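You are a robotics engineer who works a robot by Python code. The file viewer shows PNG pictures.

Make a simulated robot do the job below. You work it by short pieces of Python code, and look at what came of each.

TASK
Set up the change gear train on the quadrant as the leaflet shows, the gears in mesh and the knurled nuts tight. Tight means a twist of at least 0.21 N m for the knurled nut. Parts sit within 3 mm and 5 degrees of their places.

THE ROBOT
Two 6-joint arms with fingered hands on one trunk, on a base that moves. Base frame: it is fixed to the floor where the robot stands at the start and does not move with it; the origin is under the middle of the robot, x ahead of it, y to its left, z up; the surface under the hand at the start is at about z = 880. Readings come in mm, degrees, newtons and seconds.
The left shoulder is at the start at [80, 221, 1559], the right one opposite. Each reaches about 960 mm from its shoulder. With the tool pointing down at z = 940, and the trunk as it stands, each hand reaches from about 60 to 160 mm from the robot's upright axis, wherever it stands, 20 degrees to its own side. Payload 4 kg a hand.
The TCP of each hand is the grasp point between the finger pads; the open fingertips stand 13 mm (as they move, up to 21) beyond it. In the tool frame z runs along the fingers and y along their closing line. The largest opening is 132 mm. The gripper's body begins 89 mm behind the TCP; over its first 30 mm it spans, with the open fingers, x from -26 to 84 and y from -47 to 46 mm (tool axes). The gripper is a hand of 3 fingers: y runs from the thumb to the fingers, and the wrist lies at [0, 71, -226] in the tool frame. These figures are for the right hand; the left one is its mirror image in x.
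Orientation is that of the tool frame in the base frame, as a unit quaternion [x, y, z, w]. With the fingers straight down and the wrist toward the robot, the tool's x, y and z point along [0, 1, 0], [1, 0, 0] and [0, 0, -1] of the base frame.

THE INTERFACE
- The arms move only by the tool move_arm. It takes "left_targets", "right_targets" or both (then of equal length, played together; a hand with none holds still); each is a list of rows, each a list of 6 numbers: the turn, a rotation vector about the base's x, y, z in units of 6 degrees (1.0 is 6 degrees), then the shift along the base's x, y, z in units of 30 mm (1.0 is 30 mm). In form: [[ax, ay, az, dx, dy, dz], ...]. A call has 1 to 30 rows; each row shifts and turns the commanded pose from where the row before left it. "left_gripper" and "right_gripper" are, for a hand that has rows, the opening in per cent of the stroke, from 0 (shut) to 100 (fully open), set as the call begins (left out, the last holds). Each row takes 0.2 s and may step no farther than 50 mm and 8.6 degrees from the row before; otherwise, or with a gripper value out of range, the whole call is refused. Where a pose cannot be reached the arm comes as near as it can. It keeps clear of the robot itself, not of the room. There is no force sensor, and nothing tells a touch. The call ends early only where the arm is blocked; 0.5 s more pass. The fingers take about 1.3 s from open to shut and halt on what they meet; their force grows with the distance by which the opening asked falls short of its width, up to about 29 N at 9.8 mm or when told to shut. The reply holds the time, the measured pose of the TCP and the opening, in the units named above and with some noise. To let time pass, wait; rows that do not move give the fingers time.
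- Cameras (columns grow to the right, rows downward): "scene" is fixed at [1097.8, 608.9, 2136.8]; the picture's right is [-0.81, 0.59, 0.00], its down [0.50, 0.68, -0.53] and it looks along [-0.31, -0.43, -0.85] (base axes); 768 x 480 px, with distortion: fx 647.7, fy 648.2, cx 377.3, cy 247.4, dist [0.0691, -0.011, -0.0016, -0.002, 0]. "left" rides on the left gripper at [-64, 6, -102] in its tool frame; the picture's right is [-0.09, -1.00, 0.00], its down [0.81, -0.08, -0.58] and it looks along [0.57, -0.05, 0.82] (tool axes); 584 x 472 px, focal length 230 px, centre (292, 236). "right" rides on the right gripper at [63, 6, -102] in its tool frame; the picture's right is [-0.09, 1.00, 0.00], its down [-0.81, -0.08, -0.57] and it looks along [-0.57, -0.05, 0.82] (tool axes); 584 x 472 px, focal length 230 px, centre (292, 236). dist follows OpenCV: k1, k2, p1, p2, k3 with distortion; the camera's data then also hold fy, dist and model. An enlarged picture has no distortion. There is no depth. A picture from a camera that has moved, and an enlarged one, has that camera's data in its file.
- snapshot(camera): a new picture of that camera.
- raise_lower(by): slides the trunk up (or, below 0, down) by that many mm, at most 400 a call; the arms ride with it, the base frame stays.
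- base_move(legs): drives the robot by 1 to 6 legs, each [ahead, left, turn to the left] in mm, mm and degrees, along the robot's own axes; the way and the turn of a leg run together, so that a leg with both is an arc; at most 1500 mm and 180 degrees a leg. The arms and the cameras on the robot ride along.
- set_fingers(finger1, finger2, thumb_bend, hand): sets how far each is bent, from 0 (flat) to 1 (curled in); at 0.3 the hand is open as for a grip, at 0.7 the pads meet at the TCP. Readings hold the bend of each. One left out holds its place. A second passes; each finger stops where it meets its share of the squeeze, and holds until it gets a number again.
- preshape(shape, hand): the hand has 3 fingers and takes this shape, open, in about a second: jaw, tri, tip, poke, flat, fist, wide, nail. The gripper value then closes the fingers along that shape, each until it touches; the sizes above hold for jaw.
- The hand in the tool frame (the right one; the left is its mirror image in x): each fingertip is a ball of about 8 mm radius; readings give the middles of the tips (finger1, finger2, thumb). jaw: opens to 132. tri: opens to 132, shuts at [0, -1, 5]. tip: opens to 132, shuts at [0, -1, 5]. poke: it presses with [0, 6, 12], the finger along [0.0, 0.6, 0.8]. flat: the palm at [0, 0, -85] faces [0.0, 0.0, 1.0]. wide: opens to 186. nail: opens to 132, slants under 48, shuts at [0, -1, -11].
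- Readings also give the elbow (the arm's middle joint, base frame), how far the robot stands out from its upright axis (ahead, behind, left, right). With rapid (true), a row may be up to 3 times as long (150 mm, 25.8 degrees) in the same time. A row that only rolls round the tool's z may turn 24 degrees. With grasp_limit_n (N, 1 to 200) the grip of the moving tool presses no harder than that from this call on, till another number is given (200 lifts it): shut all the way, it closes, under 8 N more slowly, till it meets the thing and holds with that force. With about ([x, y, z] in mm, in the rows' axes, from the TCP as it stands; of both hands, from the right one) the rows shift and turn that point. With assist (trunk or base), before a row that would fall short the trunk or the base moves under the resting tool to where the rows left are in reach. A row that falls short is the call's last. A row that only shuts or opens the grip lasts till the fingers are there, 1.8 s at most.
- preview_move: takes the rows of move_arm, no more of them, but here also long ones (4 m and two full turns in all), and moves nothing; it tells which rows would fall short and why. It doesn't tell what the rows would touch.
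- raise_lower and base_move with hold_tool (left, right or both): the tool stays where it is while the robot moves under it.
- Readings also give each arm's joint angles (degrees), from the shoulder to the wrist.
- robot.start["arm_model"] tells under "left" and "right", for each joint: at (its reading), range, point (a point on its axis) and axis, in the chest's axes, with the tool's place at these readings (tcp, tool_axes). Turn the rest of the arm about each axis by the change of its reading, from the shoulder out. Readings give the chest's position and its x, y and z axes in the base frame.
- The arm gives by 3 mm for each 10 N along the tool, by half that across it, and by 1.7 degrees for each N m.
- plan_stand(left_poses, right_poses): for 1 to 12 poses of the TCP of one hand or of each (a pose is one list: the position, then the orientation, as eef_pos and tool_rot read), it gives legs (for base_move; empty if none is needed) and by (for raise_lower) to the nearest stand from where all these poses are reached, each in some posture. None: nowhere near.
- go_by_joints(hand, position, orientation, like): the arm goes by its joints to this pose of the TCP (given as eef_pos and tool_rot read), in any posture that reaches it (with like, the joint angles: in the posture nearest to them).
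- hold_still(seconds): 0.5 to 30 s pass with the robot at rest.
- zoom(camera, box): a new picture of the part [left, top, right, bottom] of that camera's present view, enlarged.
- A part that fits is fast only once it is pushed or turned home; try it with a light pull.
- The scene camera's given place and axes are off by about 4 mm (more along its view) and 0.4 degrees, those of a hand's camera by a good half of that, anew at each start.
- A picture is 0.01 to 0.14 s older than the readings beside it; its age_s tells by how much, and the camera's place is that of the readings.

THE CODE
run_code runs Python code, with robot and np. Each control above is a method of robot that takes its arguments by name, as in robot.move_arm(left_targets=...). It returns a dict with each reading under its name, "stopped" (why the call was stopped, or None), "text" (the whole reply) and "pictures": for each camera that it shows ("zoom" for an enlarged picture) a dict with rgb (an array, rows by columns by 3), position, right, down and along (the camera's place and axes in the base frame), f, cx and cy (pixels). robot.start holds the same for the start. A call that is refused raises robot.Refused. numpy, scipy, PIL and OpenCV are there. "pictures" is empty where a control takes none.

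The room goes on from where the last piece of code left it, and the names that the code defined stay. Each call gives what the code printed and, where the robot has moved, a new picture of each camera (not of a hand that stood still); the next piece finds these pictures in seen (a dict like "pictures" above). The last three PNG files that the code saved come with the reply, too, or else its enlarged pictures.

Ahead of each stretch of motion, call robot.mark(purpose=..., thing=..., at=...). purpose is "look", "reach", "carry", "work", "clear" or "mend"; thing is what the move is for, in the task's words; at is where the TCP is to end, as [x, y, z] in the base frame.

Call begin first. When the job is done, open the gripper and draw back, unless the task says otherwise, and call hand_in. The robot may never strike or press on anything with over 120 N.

Request:
begin()

```text
The code runs in /workdir/runs/start0.
time_s: 0.0
left_eef_pos: [727.5, 220.4, 1027.7]
left_tool_rot: [0.685, 0.685, 0.175, 0.174]
left_opening: 132.0
left_shape: jaw
left_bend: [0.3, 0.3, 0.3]
left_fingertips: [[-12.7, 73.5, 5.6], [12.6, 73.9, 5.6], [0.7, -74.4, 4.7]]
left_joint angles: [0.0, 36.6, 0.0, 56.7, 0.0, -104.6, 0.0]
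left_elbow: [333.4, 220.4, 1283.2]
right_eef_pos: [637.3, -241.6, 985.2]
right_tool_rot: [0.707, 0.707, -0.001, -0.001]
right_opening: 131.7
right_shape: jaw
right_bend: [0.3, 0.3, 0.3]
right_fingertips: [[11.6, 74.3, 5.5], [-11.8, 74.1, 5.3], [-0.1, -75.1, 3.7]]
right_joint angles: [2.0, 47.2, 0.0, 29.0, -1.4, -116.1, -2.1]
right_elbow: [380.5, -229.7, 1331.8]
trunk travel left (down, up): [-812.0, 28.0]
robot x, y, heading: [0.9, -2.2, 0.1]
stands out: [807.0, 290.0, 292.0, 295.0]
chest position: [5.5, -1.0, 1559.4]
chest axes: [[1.0, 0.0, -0.0038], [0.0, 1.0, 0.0001], [0.0038, -0.0001, 1.0]]
at 0 s; pictures: scene, right, left
```

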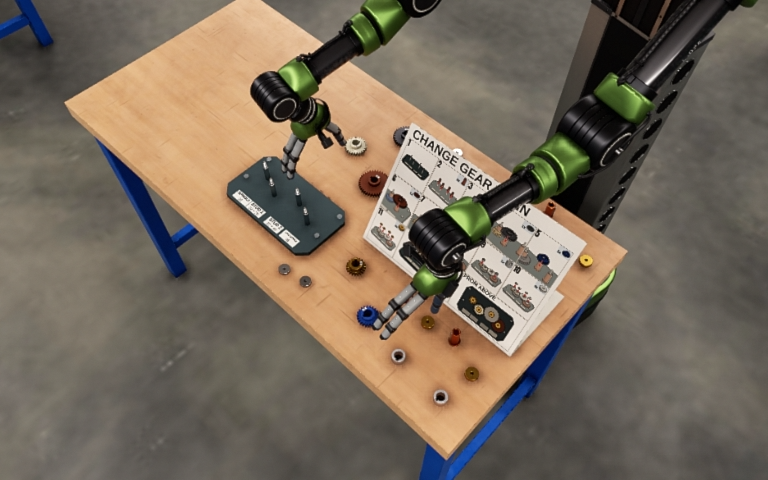

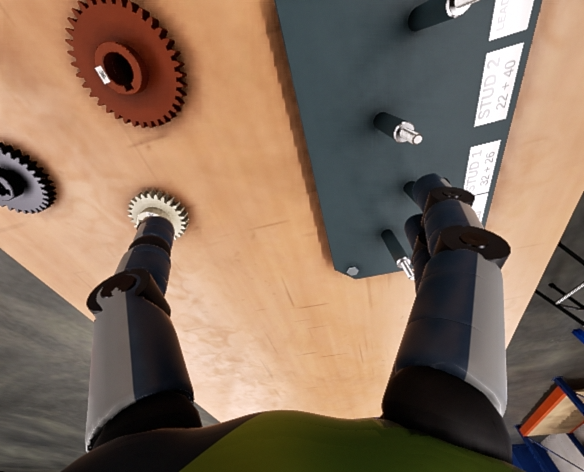

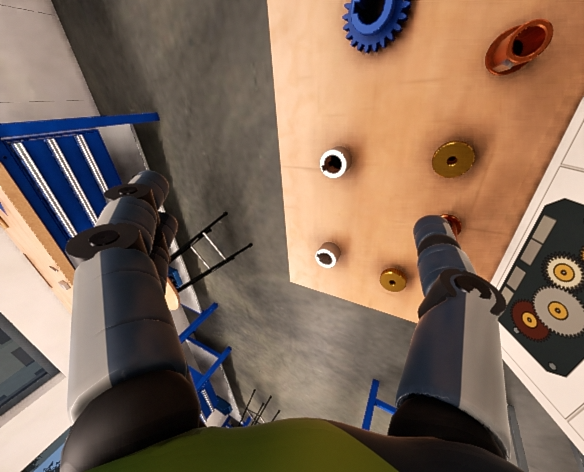

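```python
from PIL import Image
import json
print(robot.start.keys())
print(json.dumps(robot.start["arm_model"],default=str)[:3000])
r=robot.zoom(camera="scene",box=[350,110,600,370])
print(r['pictures']['zoom'].keys(), r['pictures']['zoom']['rgb'].shape)
print(r['text'])
```

```text
dict_keys(['stopped', 'text', 'time_s', 'left_eef_pos', 'left_tool_rot', 'left_opening', 'left_shape', 'left_bend', 'left_fingertips', 'left_joint angles', 'left_elbow', 'right_eef_pos', 'right_tool_rot', 'right_opening', 'right_shape', 'right_bend', 'right_fingertips', 'right_joint angles', 'right_elbow', 'trunk travel left (down, up)', 'robot x, y, heading', 'stands out', 'chest position', 'chest axes', 'pictures', 'arm_model'])
{"left": {"at": [0.0, 36.62, 0.0, 56.75, 0.0, -104.57, -0.01], "range": [[-107.0, 107.0], [-66.0, 124.0], [0.0, 0.0], [2.0, 147.0], [-164.0, 164.0], [-115.0, 115.0], [-172.0, 172.0]], "point": [[73.7, 220.9, 104.0], [74.1, 220.9, 0.4], [141.6, 220.9, -89.6], [329.3, 220.9, -276.9], [440.9, 220.9, -308.0], [673.0, 220.9, -293.4], [659.7, 220.9, -362.1]], "axis": [[-0.0038, 0.0001, 1.0], [0.0, -1.0, 0.0001], [0.0, 0.0, 0.0], [0.0, -1.0, 0.0001], [-0.998, 0.0, -0.0626], [0.0, -1.0, 0.0], [0.1906, 0.0, 0.9817]], "slides": [false, false, false, false, false, false, false], "tcp": [720.6, 220.9, -525.0], "tool_axes": [[0.0001, 1.0, 0.0], [0.8745, -0.0001, 0.485], [0.485, -0.0001, -0.8745]]}, "right": {"at": [1.95, 47.18, 0.0, 29.04, -1.39, -116.06, -2.11], "range": [[-107.0, 107.0], [-66.0, 124.0], [0.0, 0.0], [2.0, 147.0], [-164.0, 164.0], [-115.0, 115.0], [-172.0, 172.0]], "point": [[73.7, -220.7, 104.0], [74.1, -220.7, 0.4], [156.9, -223.6, -75.7], [375.6, -231.0, -225.5], [473.1, -234.3, -288.0], [699.0, -242.0, -342.6], [654.3, -242.0, -396.5]], "axis": [[0.0038, -0.0001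, -1.0], [-0.0341, -0.9994, -0.0001], [0.0, 0.0, 0.0], [-0.0341, -0.9994, -0.0001], [0.9715, -0.0331, -0.2346], [-0.0284, -0.9993, 0.0235], [-0.6381, 0.0, -0.7699]], "slides": [false, false, false, false, false, false, false], "tcp": [629.7, -242.0, -568.6], "tool_axes": [[0.0, 1.0, 0.0], [1.0, 0.0, 0.006], [0.006, 0.0, -1.0]]}}
dict_keys(['position', 'right', 'down', 'along', 'f', 'cx', 'cy', 'age_s', 'rgb']) (480, 768, 3)
1.85 times; it has an f, cx and cy of its own
at 0 s; pictures: 002_zoom.png
```

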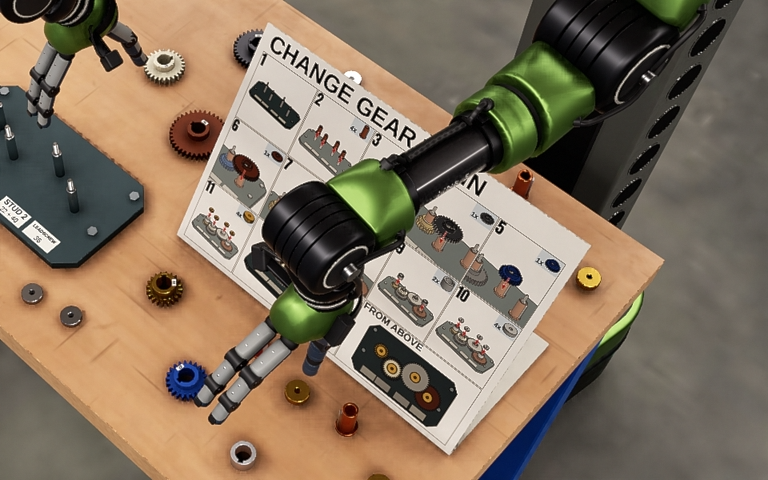

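```python
import cv2
def Z(cam,box,name=None):
    r=robot.zoom(camera=cam,box=box)
    p=r['pictures']['zoom']
    if name: Image.fromarray(p['rgb']).save(name+'.png')
    return p
a=Z('scene',[370,120,498,200],'a')
b=Z('scene',[350,175,478,255],'b')
c=Z('scene',[460,205,588,285],'c')
```

```text
at 0 s; pictures: a.png, b.png, c.png
```

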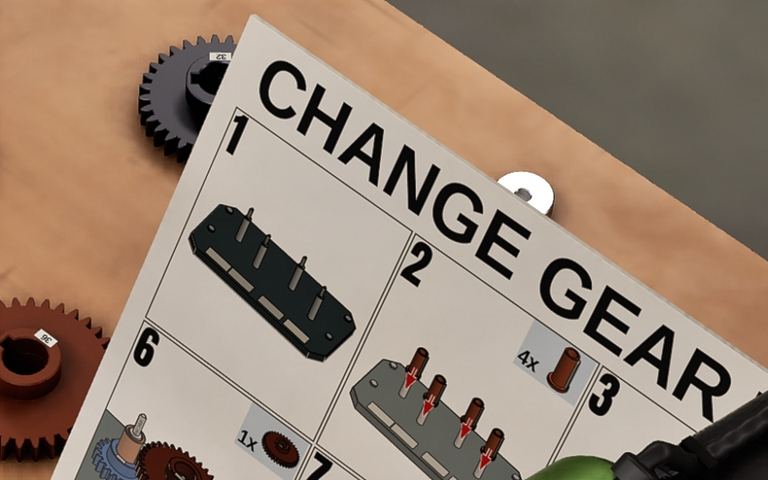

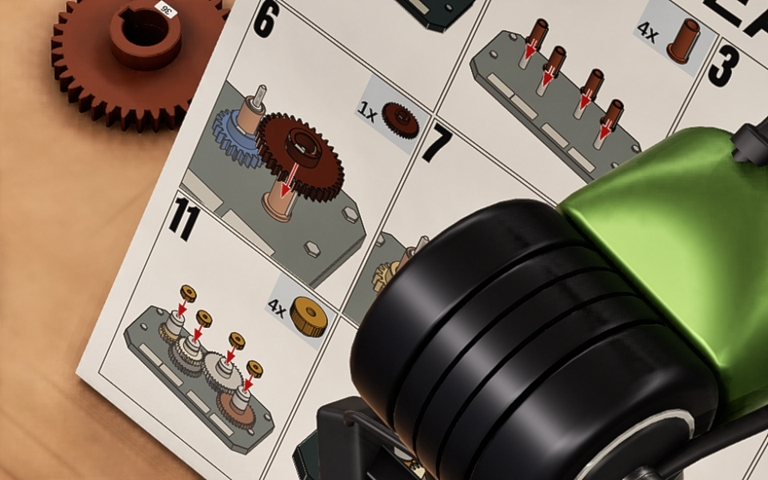

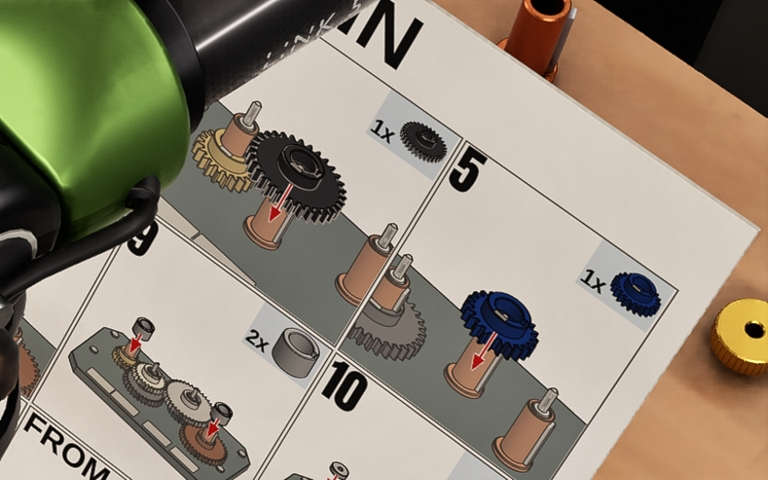

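```python
a=Z('scene',[430,270,558,350],'a')
b=Z('scene',[215,150,375,260],'b')
c=Z('scene',[330,295,510,415],'c')
```

```text
at 0 s; pictures: a.png, b.png, c.png
```

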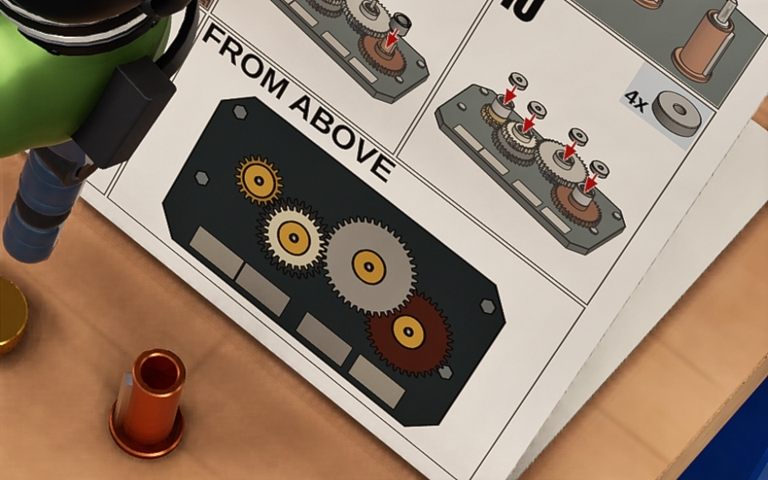

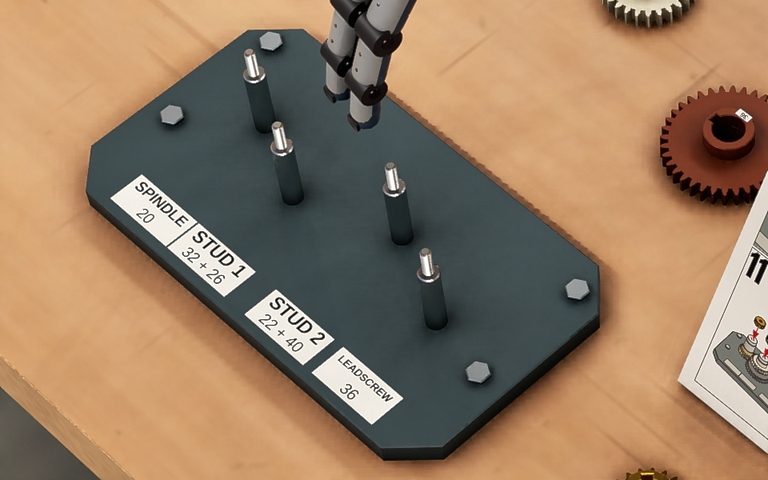

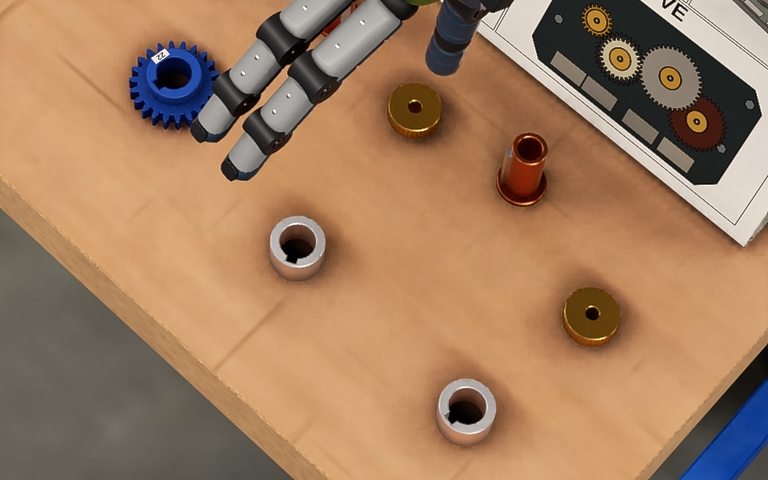

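```python
a=Z('left',[400,100,584,400],'a')
b=Z('left',[280,0,584,320],'b')
c=Z('right',[0,0,300,260],'c')
```

```text
at 0 s; pictures: a.png, b.png, c.png
```

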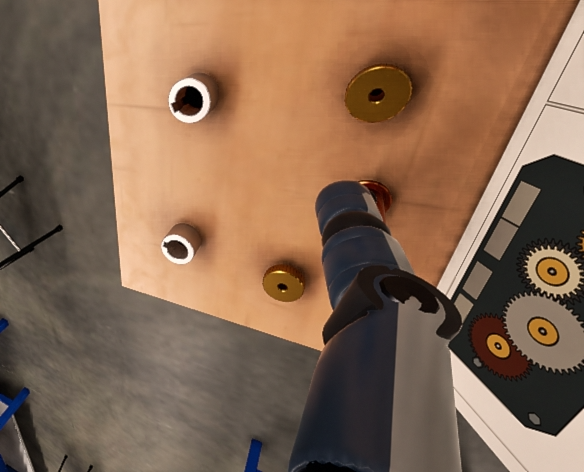

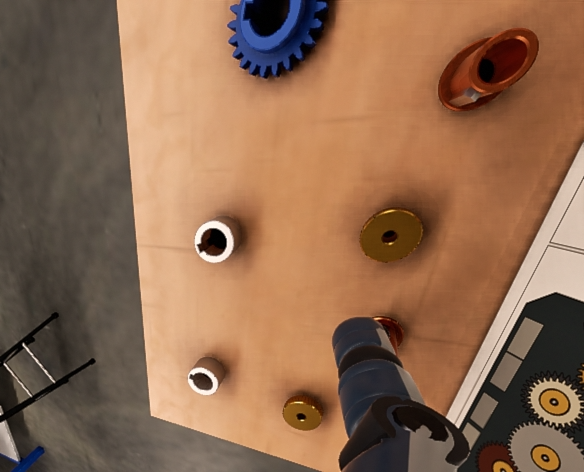

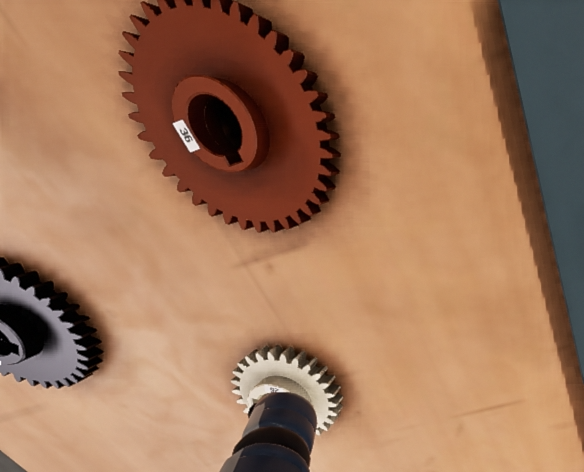

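```python
a=Z('scene',[260,230,388,310],'a')
b=Z('scene',[320,110,448,200],'b')
c=Z('scene',[500,180,640,290],'c')
```

```text
at 0 s; pictures: a.png, b.png, c.png
```

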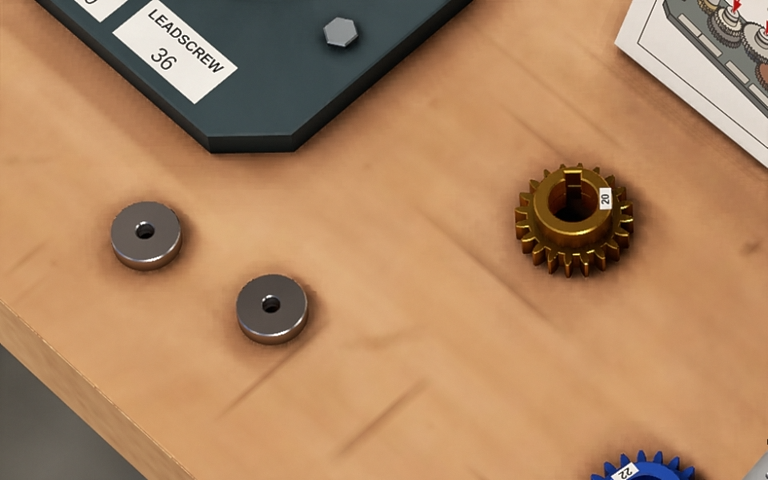

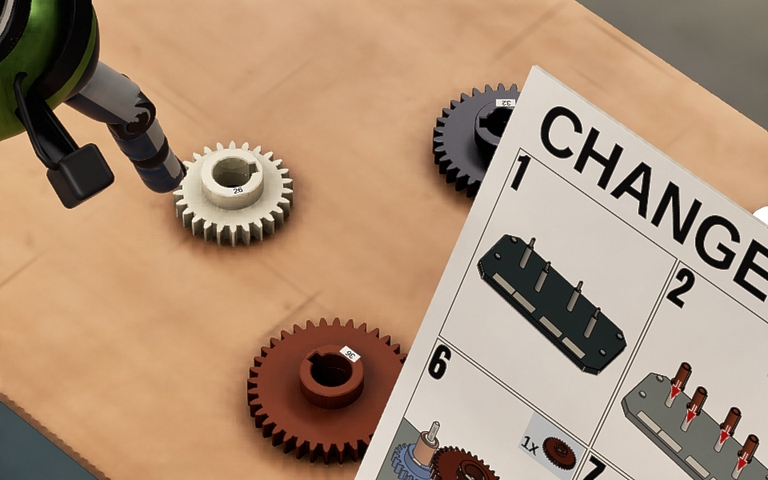

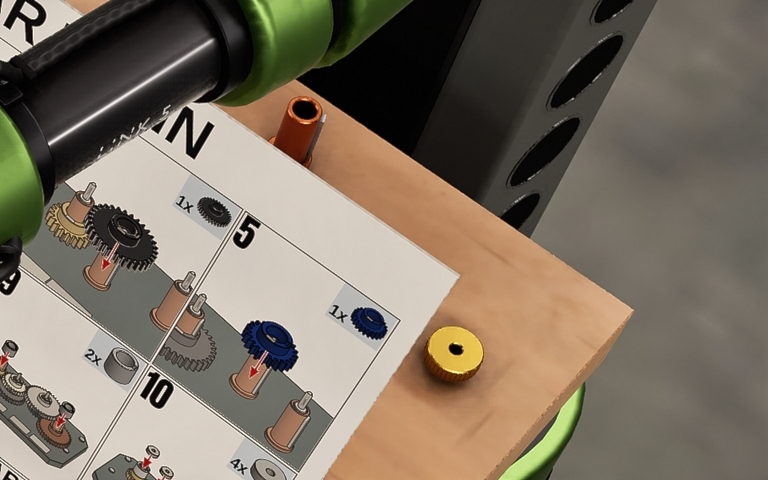

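```python
from scipy.spatial.transform import Rotation as Rot
np.set_printoptions(precision=1,suppress=True,linewidth=160)
S0=robot.start['pictures']
for k,v in S0.items(): print(k,{kk:(vv if kk!='rgb' else vv.shape) for kk,vv in v.items()})
def camR(p): return np.array([p['right'],p['down'],p['along']],float)
def ray(p,u,v):
    fy=p.get('fy',p['f'])
    if p.get('dist') is not None:
        K=np.array([[p['f'],0,p['cx']],[0,fy,p['cy']],[0,0,1.]])
        x,y=cv2.undistortPoints(np.array([[[u,v]]],float),K,np.array(p['dist'],float))[0,0]
    else: x,y=(u-p['cx'])/p['f'],(v-p['cy'])/fy
    d=camR(p).T@np.array([x,y,1.]); return np.array(p['position'],float),d/np.linalg.norm(d)
def bp(p,u,v,z):
    o,d=ray(p,u,v); return o+d*(z-o[2])/d[2]
def proj(p,X):
    X=np.atleast_2d(np.array(X,float)); c=(X-np.array(p['position']))@camR(p).T
    fy=p.get('fy',p['f'])
    if p.get('dist') is not None:
        K=np.array([[p['f'],0,p['cx']],[0,fy,p['cy']],[0,0,1.]])
        uv=cv2.projectPoints(c,np.zeros(3),np.zeros(3),K,np.array(p['dist'],float))[0][:,0]
    else: uv=np.c_[c[:,0]/c[:,2]*p['f']+p['cx'],c[:,1]/c[:,2]*fy+p['cy']]
    return uv if len(uv)>1 else uv[0]
def tri(obs):
    A=np.zeros((3,3));b=np.zeros(3)
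    for p,u,v in obs:
        o,d=ray(p,u,v);M=np.eye(3)-np.outer(d,d);A+=M;b+=M@o
    X=np.linalg.solve(A,b)
    return X,[float(np.linalg.norm(np.cross(X-ray(p,u,v)[0],ray(p,u,v)[1]))) for p,u,v in obs]
sc=S0['scene']
for n,(u,v,z) in dict(corner1=(66,102,880),corner2=(446,458,880),corner3=(627,251,880),g26=(356,145,895),g36=(373,182,895),g32=(402,136,895),g20=(356,265,895),g22=(368,314,895),w1=(284,269,888),w2=(305,281,888),w3=(457,153,888),
  sp1=(398,355,900),sp2=(441,397,900),n1=(428,322,890),n2=(471,373,890),n3=(586,260,890),b1=(455,341,880),b2=(550,213,880),
  st1=(269,176,890),st2=(275,195,890),st3=(300,204,890),st4=(308,224,890),
  leafFL=(362,238,880),leafFR=(510,356,880),leafBR=(563,295,880)).items():
    print(n,bp(sc,u,v,z))
```

```text
scene {'position': array([1097.8,  608.9, 2136.8]), 'right': array([-0.8,  0.6,  0. ]), 'down': array([ 0.5,  0.7, -0.5]), 'along': array([-0.3, -0.4, -0.8]), 'f': 647.7, 'cx': 377.3, 'cy': 247.4, 'fy': 648.2, 'dist': array([ 0.1, -0. , -0. , -0. ,  0. ]), 'model': 'radial', 'age_s': 0.023, 'rgb': (480, 768, 3)}
right {'position': array([ 642.9, -177.6, 1088.5]), 'right': array([ 1. , -0.1, -0. ]), 'down': array([-0.1, -0.8,  0.6]), 'along': array([-0.1, -0.6, -0.8]), 'f': 230.1, 'cx': 292.0, 'cy': 236.0, 'age_s': 0.028, 'rgb': (472, 584, 3)}
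left {'position': array([ 684.9,  155.7, 1121. ]), 'right': array([-0.9, -0.1, -0.5]), 'down': array([-0.3,  0.8,  0.5]), 'along': array([ 0.3,  0.6, -0.7]), 'f': 230.1, 'cx': 292.0, 'cy': 236.0, 'age_s': 0.02, 'rgb': (472, 584, 3)}
corner1 [1021.6 -858.9  880. ]
corner2 [806.5 432.2 880. ]
corner3 [184.2 319.1 880. ]
g26 [ 503.5 -290.1  895. ]
g36 [ 537.6 -171.3  895. ]
g32 [ 392.8 -245.6  895. ]
g20 [704.5  -6.5 895. ]
g22 [753.6 106.9 895. ]
w1 [837.  -96.2 888. ]
w2 [816.1 -43.1 888. ]
w3 [ 312.2 -124.8  888. ]
sp1 [759.7 220.  900. ]
sp2 [744.8 339.7 900. ]
n1 [660.8 195.2 890. ]
n2 [661.5 334.8 890. ]
n3 [281.8 284.2 890. ]
b1 [639.  259.5 880. ]
b2 [249.1 140.9 880. ]
st1 [ 728.2 -338.   890. ]
st2 [ 746.6 -280.7  890. ]
st3 [ 712.9 -223.6  890. ]
st4 [ 728.9 -164.7  890. ]
leafFL [646.9 -64.7 880. ]
leafFR [569. 352. 880.]
leafBR [379.9 314.8 880. ]
at 0 s; pictures: none, as the robot has not moved
```

```python
AM=robot.start['arm_model']
def rotax(a,deg):
    return Rot.from_rotvec(np.array(a,float)/np.linalg.norm(a)*np.radians(deg)).as_matrix()
JI=[0,1,3,4,5,6]
def fk_chest(hand,q):
    m=AM[hand]; R=np.eye(3); t=np.zeros(3); pts=[];axs=[]
    for i in JI:
        p=R@np.array(m['point'][i])+t; a=R@np.array(m['axis'][i])
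        pts.append(p);axs.append(a/np.linalg.norm(a))
        Ri=rotax(a,q[i]-m['at'][i]); R=Ri@R; t=Ri@(t-p)+p
    return R@np.array(m['tcp'])+t, R@np.array(m['tool_axes']).T, pts,axs
st=robot.start
for h in ['left','right']:
    p,R,pts,axs=fk_chest(h,st[h+'_joint angles'])
    C=np.array(st['chest axes']).T
    print(h,C@p+st['chest position'],st[h+'_eef_pos'],np.round(C@R,3).tolist(),np.round(Rot.from_quat(st[h+'_tool_rot']).as_matrix(),3).tolist())
    p,R,pts,axs=fk_chest(h,[0]*7); print('zero',p,np.round(R,3).tolist(),[x for x in pts],[np.round(a,3).tolist() for a in axs])
# leaflet
FL=bp(sc,362,238,880);FR=bp(sc,510,356,880);BR=bp(sc,563,295,880)
e=(FR-FL)/np.linalg.norm(FR-FL);n=np.array([e[1],-e[0],0]);print(e,n,np.linalg.norm(FR-FL))
for P,(u,v) in [(FL,(411.5,123)),(FR,(586,243))]:
    o,d=ray(sc,u,v); T=o+d*((P-o)@e)/(d@e); print(T,(T-P)@n,np.linalg.norm(T-P))
a=Z('scene',[540,0,768,330],'a')
```

```text
left [ 723.6  220.  1031.1] [727.5, 220.4, 1027.7] [[-0.0, 0.877, 0.48], [1.0, -0.0, 0.0], [0.0, 0.48, -0.877]] [[-0.0, 0.878, 0.478], [1.0, -0.0, 0.001], [0.001, 0.478, -0.878]]
zero [ 168.5  220.8 -934.5] [[0.0, 0.764, 0.646], [1.0, 0.0, -0.0], [-0.0, 0.646, -0.764]] [array([ 73.7, 220.9, 104. ]), array([ 74.1, 220.9,   0.4]), array([ 113.5,  220.9, -374.4]), array([  75.9,  220.9, -484. ]), array([  76.8,  220.9, -716.5]), array([  77.1,  220.9, -786.5])] [[-0.004, 0.0, 1.0], [0.0, -1.0, 0.0], [0.0, -1.0, 0.0], [-0.004, 0.0, 1.0], [-0.0, -1.0, 0.0], [-0.004, 0.0, 1.0]]
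right [ 632.8 -243.5  988.4] [637.3, -241.6, 985.2] [[0.001, 1.0, 0.001], [1.0, -0.001, -0.0], [-0.0, 0.001, -1.0]] [[0.0, 1.0, -0.003], [1.0, 0.0, 0.0], [0.0, -0.003, -1.0]]
zero [ 168.5 -220.7 -934.5] [[0.0, 0.764, 0.646], [1.0, 0.0, -0.0], [-0.0, 0.646, -0.764]] [array([  73.7, -220.7,  104. ]), array([  74.1, -220.7,    0.4]), array([ 113.5, -220.7, -374.4]), array([  76. , -220.7, -484.1]), array([  76.8, -220.7, -716.6]), array([  77. , -220.7, -786.6])] [[0.004, -0.0, -1.0], [-0.0, -1.0, 0.0], [-0.0, -1.0, 0.0], [0.004, -0.0, -1.0], [-0.0, -1.0, 0.0], [0.004, -0.0, -1.0]]
[-0.2  1.   0. ] [1.  0.2 0. ] 423.8876519774833
[ 495.   -93.1 1140.2] -154.51140018137625 302.6437583223626
[ 419.2  324.  1139.8] -152.42826268564974 301.2090239980412
at 0 s; pictures: a.png
```

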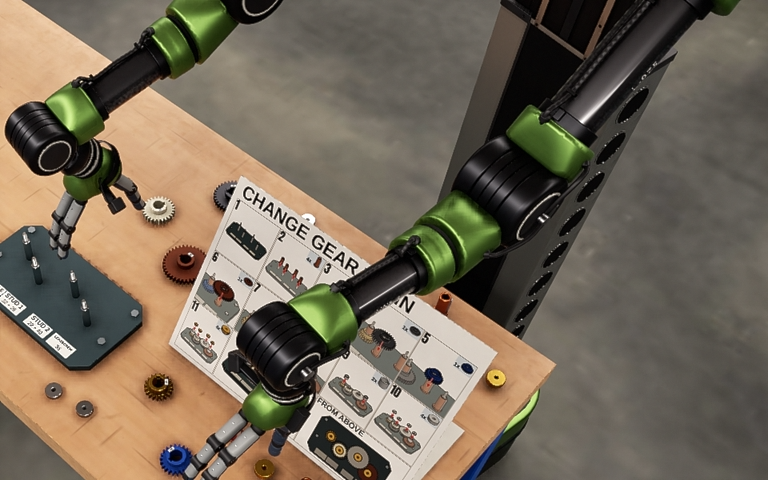

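```python
np.set_printoptions(precision=2,suppress=True,linewidth=160)
for i in range(4):
    r=robot.snapshot(camera='right'); p=r['pictures']['right']
    print({k:v for k,v in r.items() if k not in('pictures',)}, p['position'],np.round(p['along'],4).tolist())
zs1=Z('scene',[236,150,364,230],'a')
zr1=Z('right',[350,80,450,160],'b')
zr2=Z('right',[390,0,490,80],'c')
print({k:v for k,v in zs1.items() if k!='rgb'})
print({k:v for k,v in zr1.items() if k!='rgb'})
```

```text
{'stopped': None, 'text': 'taken', 'taken': ''} [ 642.9 -177.6 1088.5] [-0.0549, -0.5719, -0.8185]
{'stopped': None, 'text': 'taken', 'taken': ''} [ 642.9 -177.6 1088.5] [-0.0549, -0.5719, -0.8185]
{'stopped': None, 'text': 'taken', 'taken': ''} [ 642.9 -177.6 1088.5] [-0.0549, -0.5719, -0.8185]
{'stopped': None, 'text': 'taken', 'taken': ''} [ 642.9 -177.6 1088.5] [-0.0549, -0.5719, -0.8185]
{'position': array([1097.8,  608.9, 2136.8]), 'right': array([-0.81,  0.59,  0.  ]), 'down': array([ 0.5 ,  0.68, -0.53]), 'along': array([-0.31, -0.43, -0.85]), 'f': 3893.8, 'cx': 846.5, 'cy': 583.6, 'age_s': 0.023}
{'position': array([ 642.9, -177.6, 1088.5]), 'right': array([ 1.  , -0.09, -0.  ]), 'down': array([-0.07, -0.82,  0.57]), 'along': array([-0.05, -0.57, -0.82]), 'f': 1343.9, 'cx': -338.7, 'cy': 913.4, 'age_s': 0.028}
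at 0 s; pictures: a.png, b.png, c.png
```

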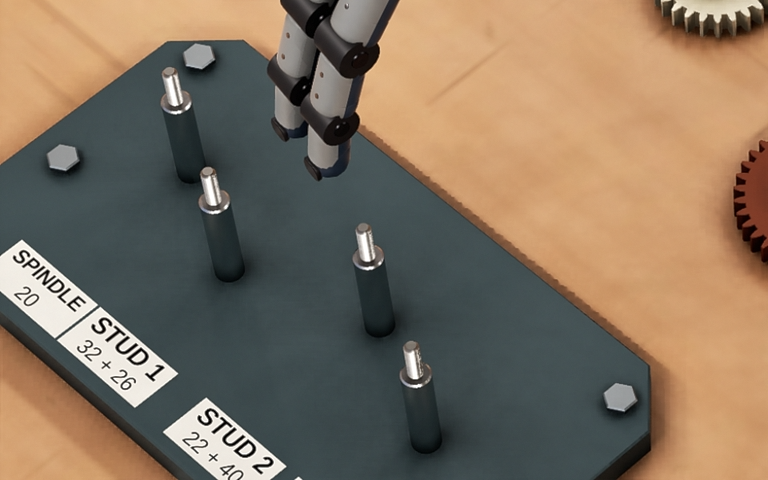

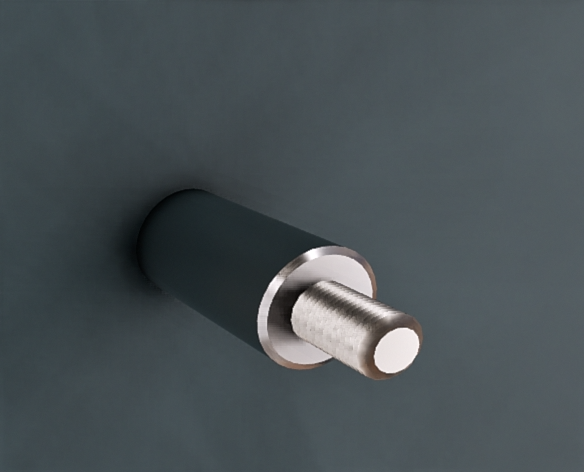

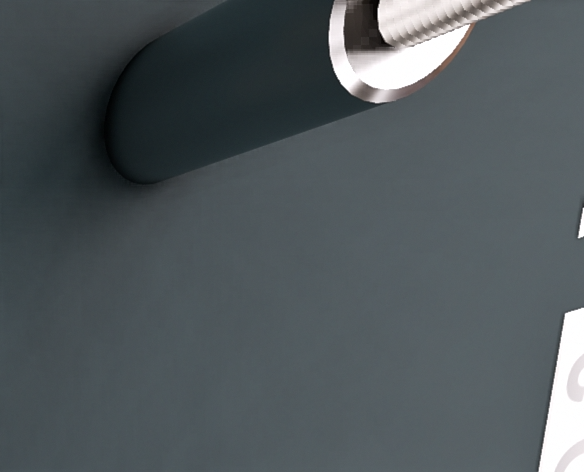

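```python
print(tri([(zs1,363,228),(zr1,397,350)]))
print(tri([(zs1,368.5,257),(zr1,318,305)]))
for z in (890,895,900):
  print(z,[bp(zs1,u,v,z) for u,v in [(190,171),(230,269),(380,324),(427,441)]])
for z in (950,955,960):
  P=np.array([bp(zs1,u,v,z) for u,v in [(169,72),(208,172),(363,228),(411,346)]]);print(z,P,np.linalg.norm(np.diff(P,axis=0),axis=1))
zc=Z('scene',[540,0,740,180],'a')
zc2=Z('scene',[520,150,720,380],'b')
```

```text
(array([ 712.79, -218.11,  952.91]), [5.08232886754453, 5.082328867544426])
(array([ 712.43, -217.47,  935.25]), [5.344479743316654, 5.344479743316685])
890 [array([ 734.73, -333.64,  890.  ]), array([ 747.48, -282.  ,  890.  ]), array([ 713.97, -224.04,  890.  ]), array([ 729.39, -166.41,  890.  ])]
895 [array([ 736.18, -329.86,  895.  ]), array([ 748.88, -278.43,  895.  ]), array([ 715.51, -220.7 ,  895.  ]), array([ 730.87, -163.3 ,  895.  ])]
900 [array([ 737.64, -326.08,  900.  ]), array([ 750.29, -274.86,  900.  ]), array([ 717.05, -217.36,  900.  ]), array([ 732.35, -160.19,  900.  ])]
950 [[ 733.39 -335.14  950.  ]
 [ 746.87 -283.76  950.  ]
 [ 713.33 -225.73  950.  ]
 [ 728.57 -168.58  950.  ]] [53.11 67.03 59.15]
955 [[ 734.93 -331.16  955.  ]
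 [ 748.35 -280.    955.  ]
 [ 714.95 -222.21  955.  ]
 [ 730.13 -165.3   955.  ]] [52.89 66.75 58.9 ]
960 [[ 736.46 -327.19  960.  ]
 [ 749.83 -276.24  960.  ]
 [ 716.57 -218.7   960.  ]
 [ 731.68 -162.02  960.  ]] [52.67 66.46 58.65]
at 0 s; pictures: a.png, b.png
```

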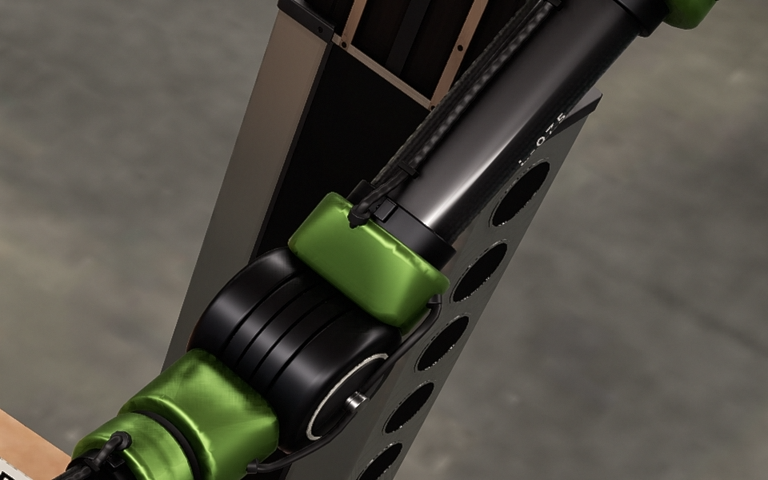

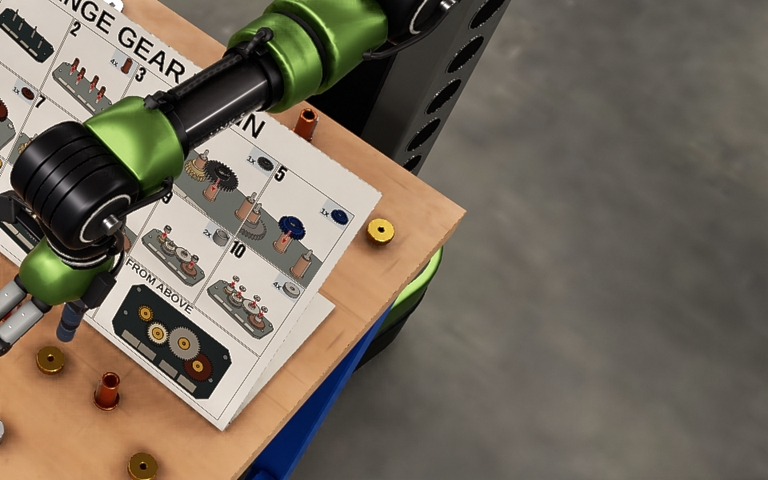

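```python
def azline(p,u,v):
    o,d=ray(p,u,v); return o[:2],d[:2]/np.linalg.norm(d[:2])
for nm,(p,u,v) in dict(rightouter=(zc,165,370),rightouter2=(zc,277,20),rightinner=(zc,250,255),leftinner=(zc2,360,148),leftfront=(zc2,398,165),leftback=(zc2,425,165)).items():
    o,d=azline(p,u,v); print(nm,[(x,round(o[1]+d[1]*(x-o[0])/d[0],0)) for x in (-100,-50,0,50,100,150)])
# analytic-ish IK by numeric refinement
LO={h:np.array(AM[h]['range'])[:,0] for h in('left','right')};HI={h:np.array(AM[h]['range'])[:,1] for h in('left','right')}
def Rz(d): return rotax([0,0,1],d)
RD=np.array([[0,1,0],[1,0,0],[0,0,-1.]]).T
def Rtool(yaw): return Rz(yaw)@RD
Z0={}
for h in('left','right'):
    p,R,pts,axs=fk_chest(h,[0]*7); Z0[h]=dict(p=p,R=R,pts=pts,axs=axs,wt=R.T@(pts[4]-p)); print(Z0[h]['wt'],R.T@axs[5])
def ik(h,P,R,base=(0,0,0),cz=1559.4):
    # returns list of (q, margin, shoulder, elbow, wrist) in world
    B=Rz(base[2]); c0=B@np.array([9,0,0])+[base[0],base[1],cz-3]
    Pc=B.T@(np.array(P,float)-c0); Rc=B.T@R; z=Z0[h]; sg=1 if h=='left' else -1
    W=Pc+Rc@z['wt']; S=z['pts'][1]; d=W-S; L=np.linalg.norm(d)
    u=(z['pts'][2]-S)[[0,2]]; f=(z['pts'][4]-z['pts'][2])[[0,2]]; l1=np.linalg.norm(u); l2=np.linalg.norm(f)
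    if L>l1+l2 or L<abs(l1-l2): return []
    an=lambda v:np.degrees(np.arctan2(v[0],-v[1]))
    bend=np.degrees(np.arccos((L*L-l1*l1-l2*l2)/(2*l1*l2))); q4=bend-(an(f)-an(u))
    a=np.degrees(np.arccos((L*L+l1*l1-l2*l2)/(2*l1*L))); az=np.degrees(np.arctan2(d[1],d[0]))
    q2=an([np.hypot(d[0],d[1]),d[2]])-a-an(u)
    R3=Rz(az)@rotax([0,-1,0],q2+q4); M=R3.T@Rc@z['R'].T
    out=[]
    e=Rot.from_matrix(M).as_euler('ZYZ',degrees=True)
    wrap=lambda x:(x+180)%360-180
    for e1,e2,e3 in [(e[0],e[1],e[2]),(wrap(e[0]+180),-e[1],wrap(e[2]+180))]:
        q=np.array([sg*az,q2,0,q4,sg*e1,-e2,sg*e3])
        mg=np.minimum(q-LO[h],HI[h]-q)[JI].min()
        E=S+Rz(az)@rotax([0,-1,0],q2)@(z['pts'][2]-S)
        out.append((q,mg,B@S+c0,B@E+c0,B@W+c0))
    return out
for h in('left','right'):
    for s in ik(h,st[h+'_eef_pos'],Rot.from_quat(st[h+'_tool_rot']).as_matrix()): print(h,s)
```

```text
rightouter [(-100, np.float64(-151.0)), (-50, np.float64(-120.0)), (0, np.float64(-88.0)), (50, np.float64(-56.0)), (100, np.float64(-24.0)), (150, np.float64(7.0))]
rightouter2 [(-100, np.float64(-155.0)), (-50, np.float64(-123.0)), (0, np.float64(-91.0)), (50, np.float64(-60.0)), (100, np.float64(-28.0)), (150, np.float64(4.0))]
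rightinner [(-100, np.float64(-99.0)), (-50, np.float64(-70.0)), (0, np.float64(-40.0)), (50, np.float64(-10.0)), (100, np.float64(19.0)), (150, np.float64(49.0))]
leftinner [(-100, np.float64(44.0)), (-50, np.float64(67.0)), (0, np.float64(91.0)), (50, np.float64(115.0)), (100, np.float64(138.0)), (150, np.float64(162.0))]
leftfront [(-100, np.float64(110.0)), (-50, np.float64(131.0)), (0, np.float64(151.0)), (50, np.float64(172.0)), (100, np.float64(193.0)), (150, np.float64(214.0))]
leftback [(-100, np.float64(146.0)), (-50, np.float64(165.0)), (0, np.float64(184.0)), (50, np.float64(204.0)), (100, np.float64(223.0)), (150, np.float64(242.0))]
[  -0.     70.7  -225.62] [ 0.    0.64 -0.77]
[   0.     70.66 -225.58] [ 0.   -0.64  0.77]
left (array([  -0.08,   36.58,    0.  ,   56.26,   -0.06, -104.47,    0.1 ]), np.float64(10.529769186440973), array([  83.1,  220.9, 1556.8]), array([ 338.1 ,  220.53, 1279.32]), array([ 681.64,  220.06, 1259.65]))
left (array([  -0.08,   36.58,    0.  ,   56.26,  179.94,  104.47, -179.9 ]), np.float64(-15.935348287093575), array([  83.1,  220.9, 1556.8]), array([ 338.1 ,  220.53, 1279.32]), array([ 681.64,  220.06, 1259.65]))
right (array([   1.91,   48.12,    0.  ,   26.64,   -1.36, -115.11,   -2.04]), np.float64(-0.10905264843408702), array([  83.1, -220.7, 1556.8]), array([ 388.27, -230.95, 1335.88]), array([ 708.59, -241.6 , 1210.58]))
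right (array([  1.91,  48.12,   0.  ,  26.64, 178.64, 115.11, 177.96]), np.float64(-14.635140112306999), array([  83.1, -220.7, 1556.8]), array([ 388.27, -230.95, 1335.88]), array([ 708.59, -241.6 , 1210.58]))
at 0 s; pictures: none, as the robot has not moved
```

```python
import time
CAL={'scene':np.zeros(6),'left':np.zeros(6),'right':np.zeros(6)}
def cal(p,c=None):
    cam=p['cam']; c=CAL[cam] if c is None else c
    R=camR(p); U,_,Vt=np.linalg.svd(R); R=U@Vt
    q=dict(p); q['position']=np.array(p['position'])+R.T@c[:3]
    R2=(R.T@Rot.from_rotvec(np.radians(c[3:])).as_matrix()).T
    q['right'],q['down'],q['along']=R2
    return q
def snap(cam):
    p=robot.snapshot(camera=cam)['pictures'][cam]; p['cam']=cam; return p
def look(cam,X,mag=6,base=None):
    b=base or snap(cam); H,W=b['rgb'].shape[:2]; u,v=proj(cal(b),X); w,h=W/mag,H/mag
    l=float(np.clip(u-w/2,0,W-w)); t=float(np.clip(v-h/2,0,H-h))
    p=robot.zoom(camera=cam,box=[l,t,l+w,t+h])['pictures']['zoom']; p['cam']=cam; return p
def lookpx(cam,u,v,mag=6):
    W,H=(768,480) if cam=='scene' else (584,472); w,h=W/mag,H/mag
    l=float(np.clip(u-w/2,0,W-w)); t=float(np.clip(v-h/2,0,H-h))
    p=robot.zoom(camera=cam,box=[l,t,l+w,t+h])['pictures']['zoom']; p['cam']=cam; return p
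def sheet(ims,name,cols=2):
    ims=[i['rgb'] if isinstance(i,dict) else i for i in ims]
    h=max(i.shape[0] for i in ims); w=max(i.shape[1] for i in ims); rows=(len(ims)+cols-1)//cols
    S=np.zeros((rows*h,min(cols,len(ims))*w,3),np.uint8)
    for k,i in enumerate(ims): S[k//cols*h:k//cols*h+i.shape[0],k%cols*w:k%cols*w+i.shape[1]]=i
    Image.fromarray(S).save(name+'.png')
t=time.time()
L0={n:lookpx('left',u,v) for n,(u,v) in dict(sp1=(335,162),sp2=(327,255),n1=(454,159),n2=(393,279),b0=(519,47),g22=(376,30),corner=(290,280)).items()}
R0={n:lookpx('right',u,v) for n,(u,v) in dict(s3=(398,128),s1=(398,255),bolt=(352,270),g36=(120,66),lab=(500,110),g26=(158,210),g32=(20,180)).items()}
print(time.time()-t)
sheet([L0[k] for k in('sp1','n1','b0','g22')],'a'); sheet([R0[k] for k in('s1','bolt','g36','g32')],'b')
```

```text
7.549051284790039
at 0 s; pictures: a.png, b.png
```

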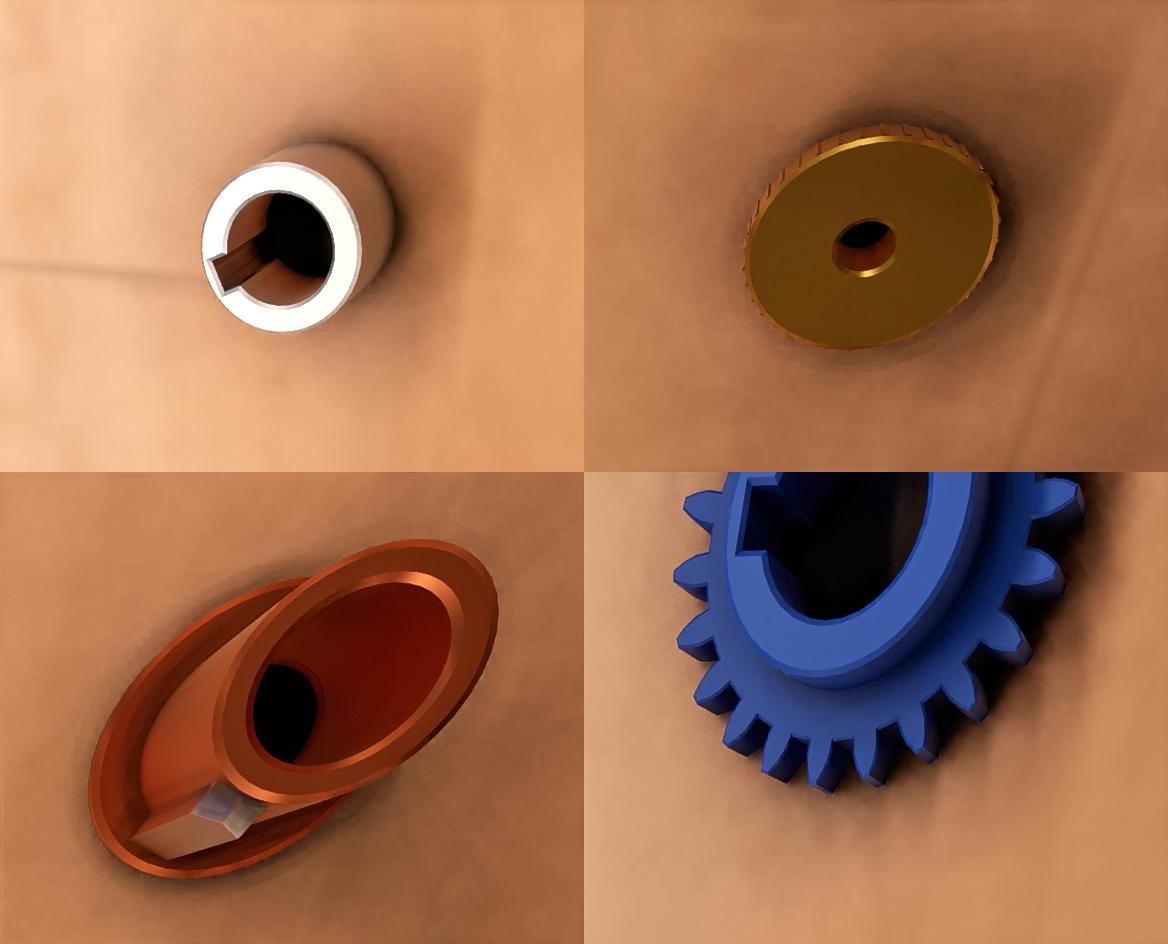

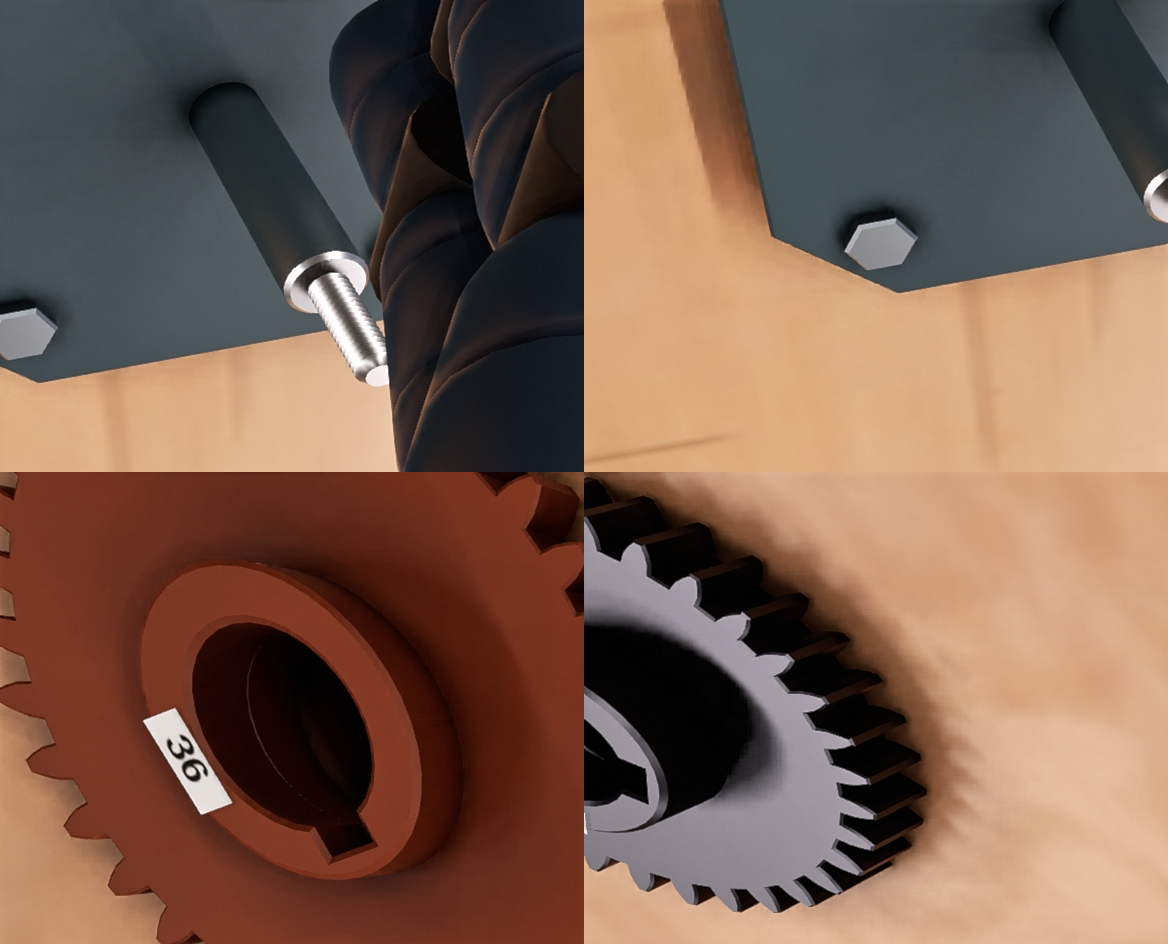

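```python
sc['cam']='scene';S0['left']['cam']='left';S0['right']['cam']='right'
for p in (zs1,): p['cam']='scene'
zr1['cam']='right'
C0={n:lookpx('scene',u,v) for n,(u,v) in dict(A=(420,370),B=(450,345),C=(285,190),D=(380,165),E=(350,290),F=(440,420),G=(560,235)).items()}
sheet([C0['A'],C0['B'],C0['C'],C0['D']],'a')
sheet([L0['sp2'],L0['n2'],L0['corner'],R0['lab']],'b')
sheet([C0['F'],C0['E']],'c')
```

```text
at 0 s; pictures: a.png, b.png, c.png
```

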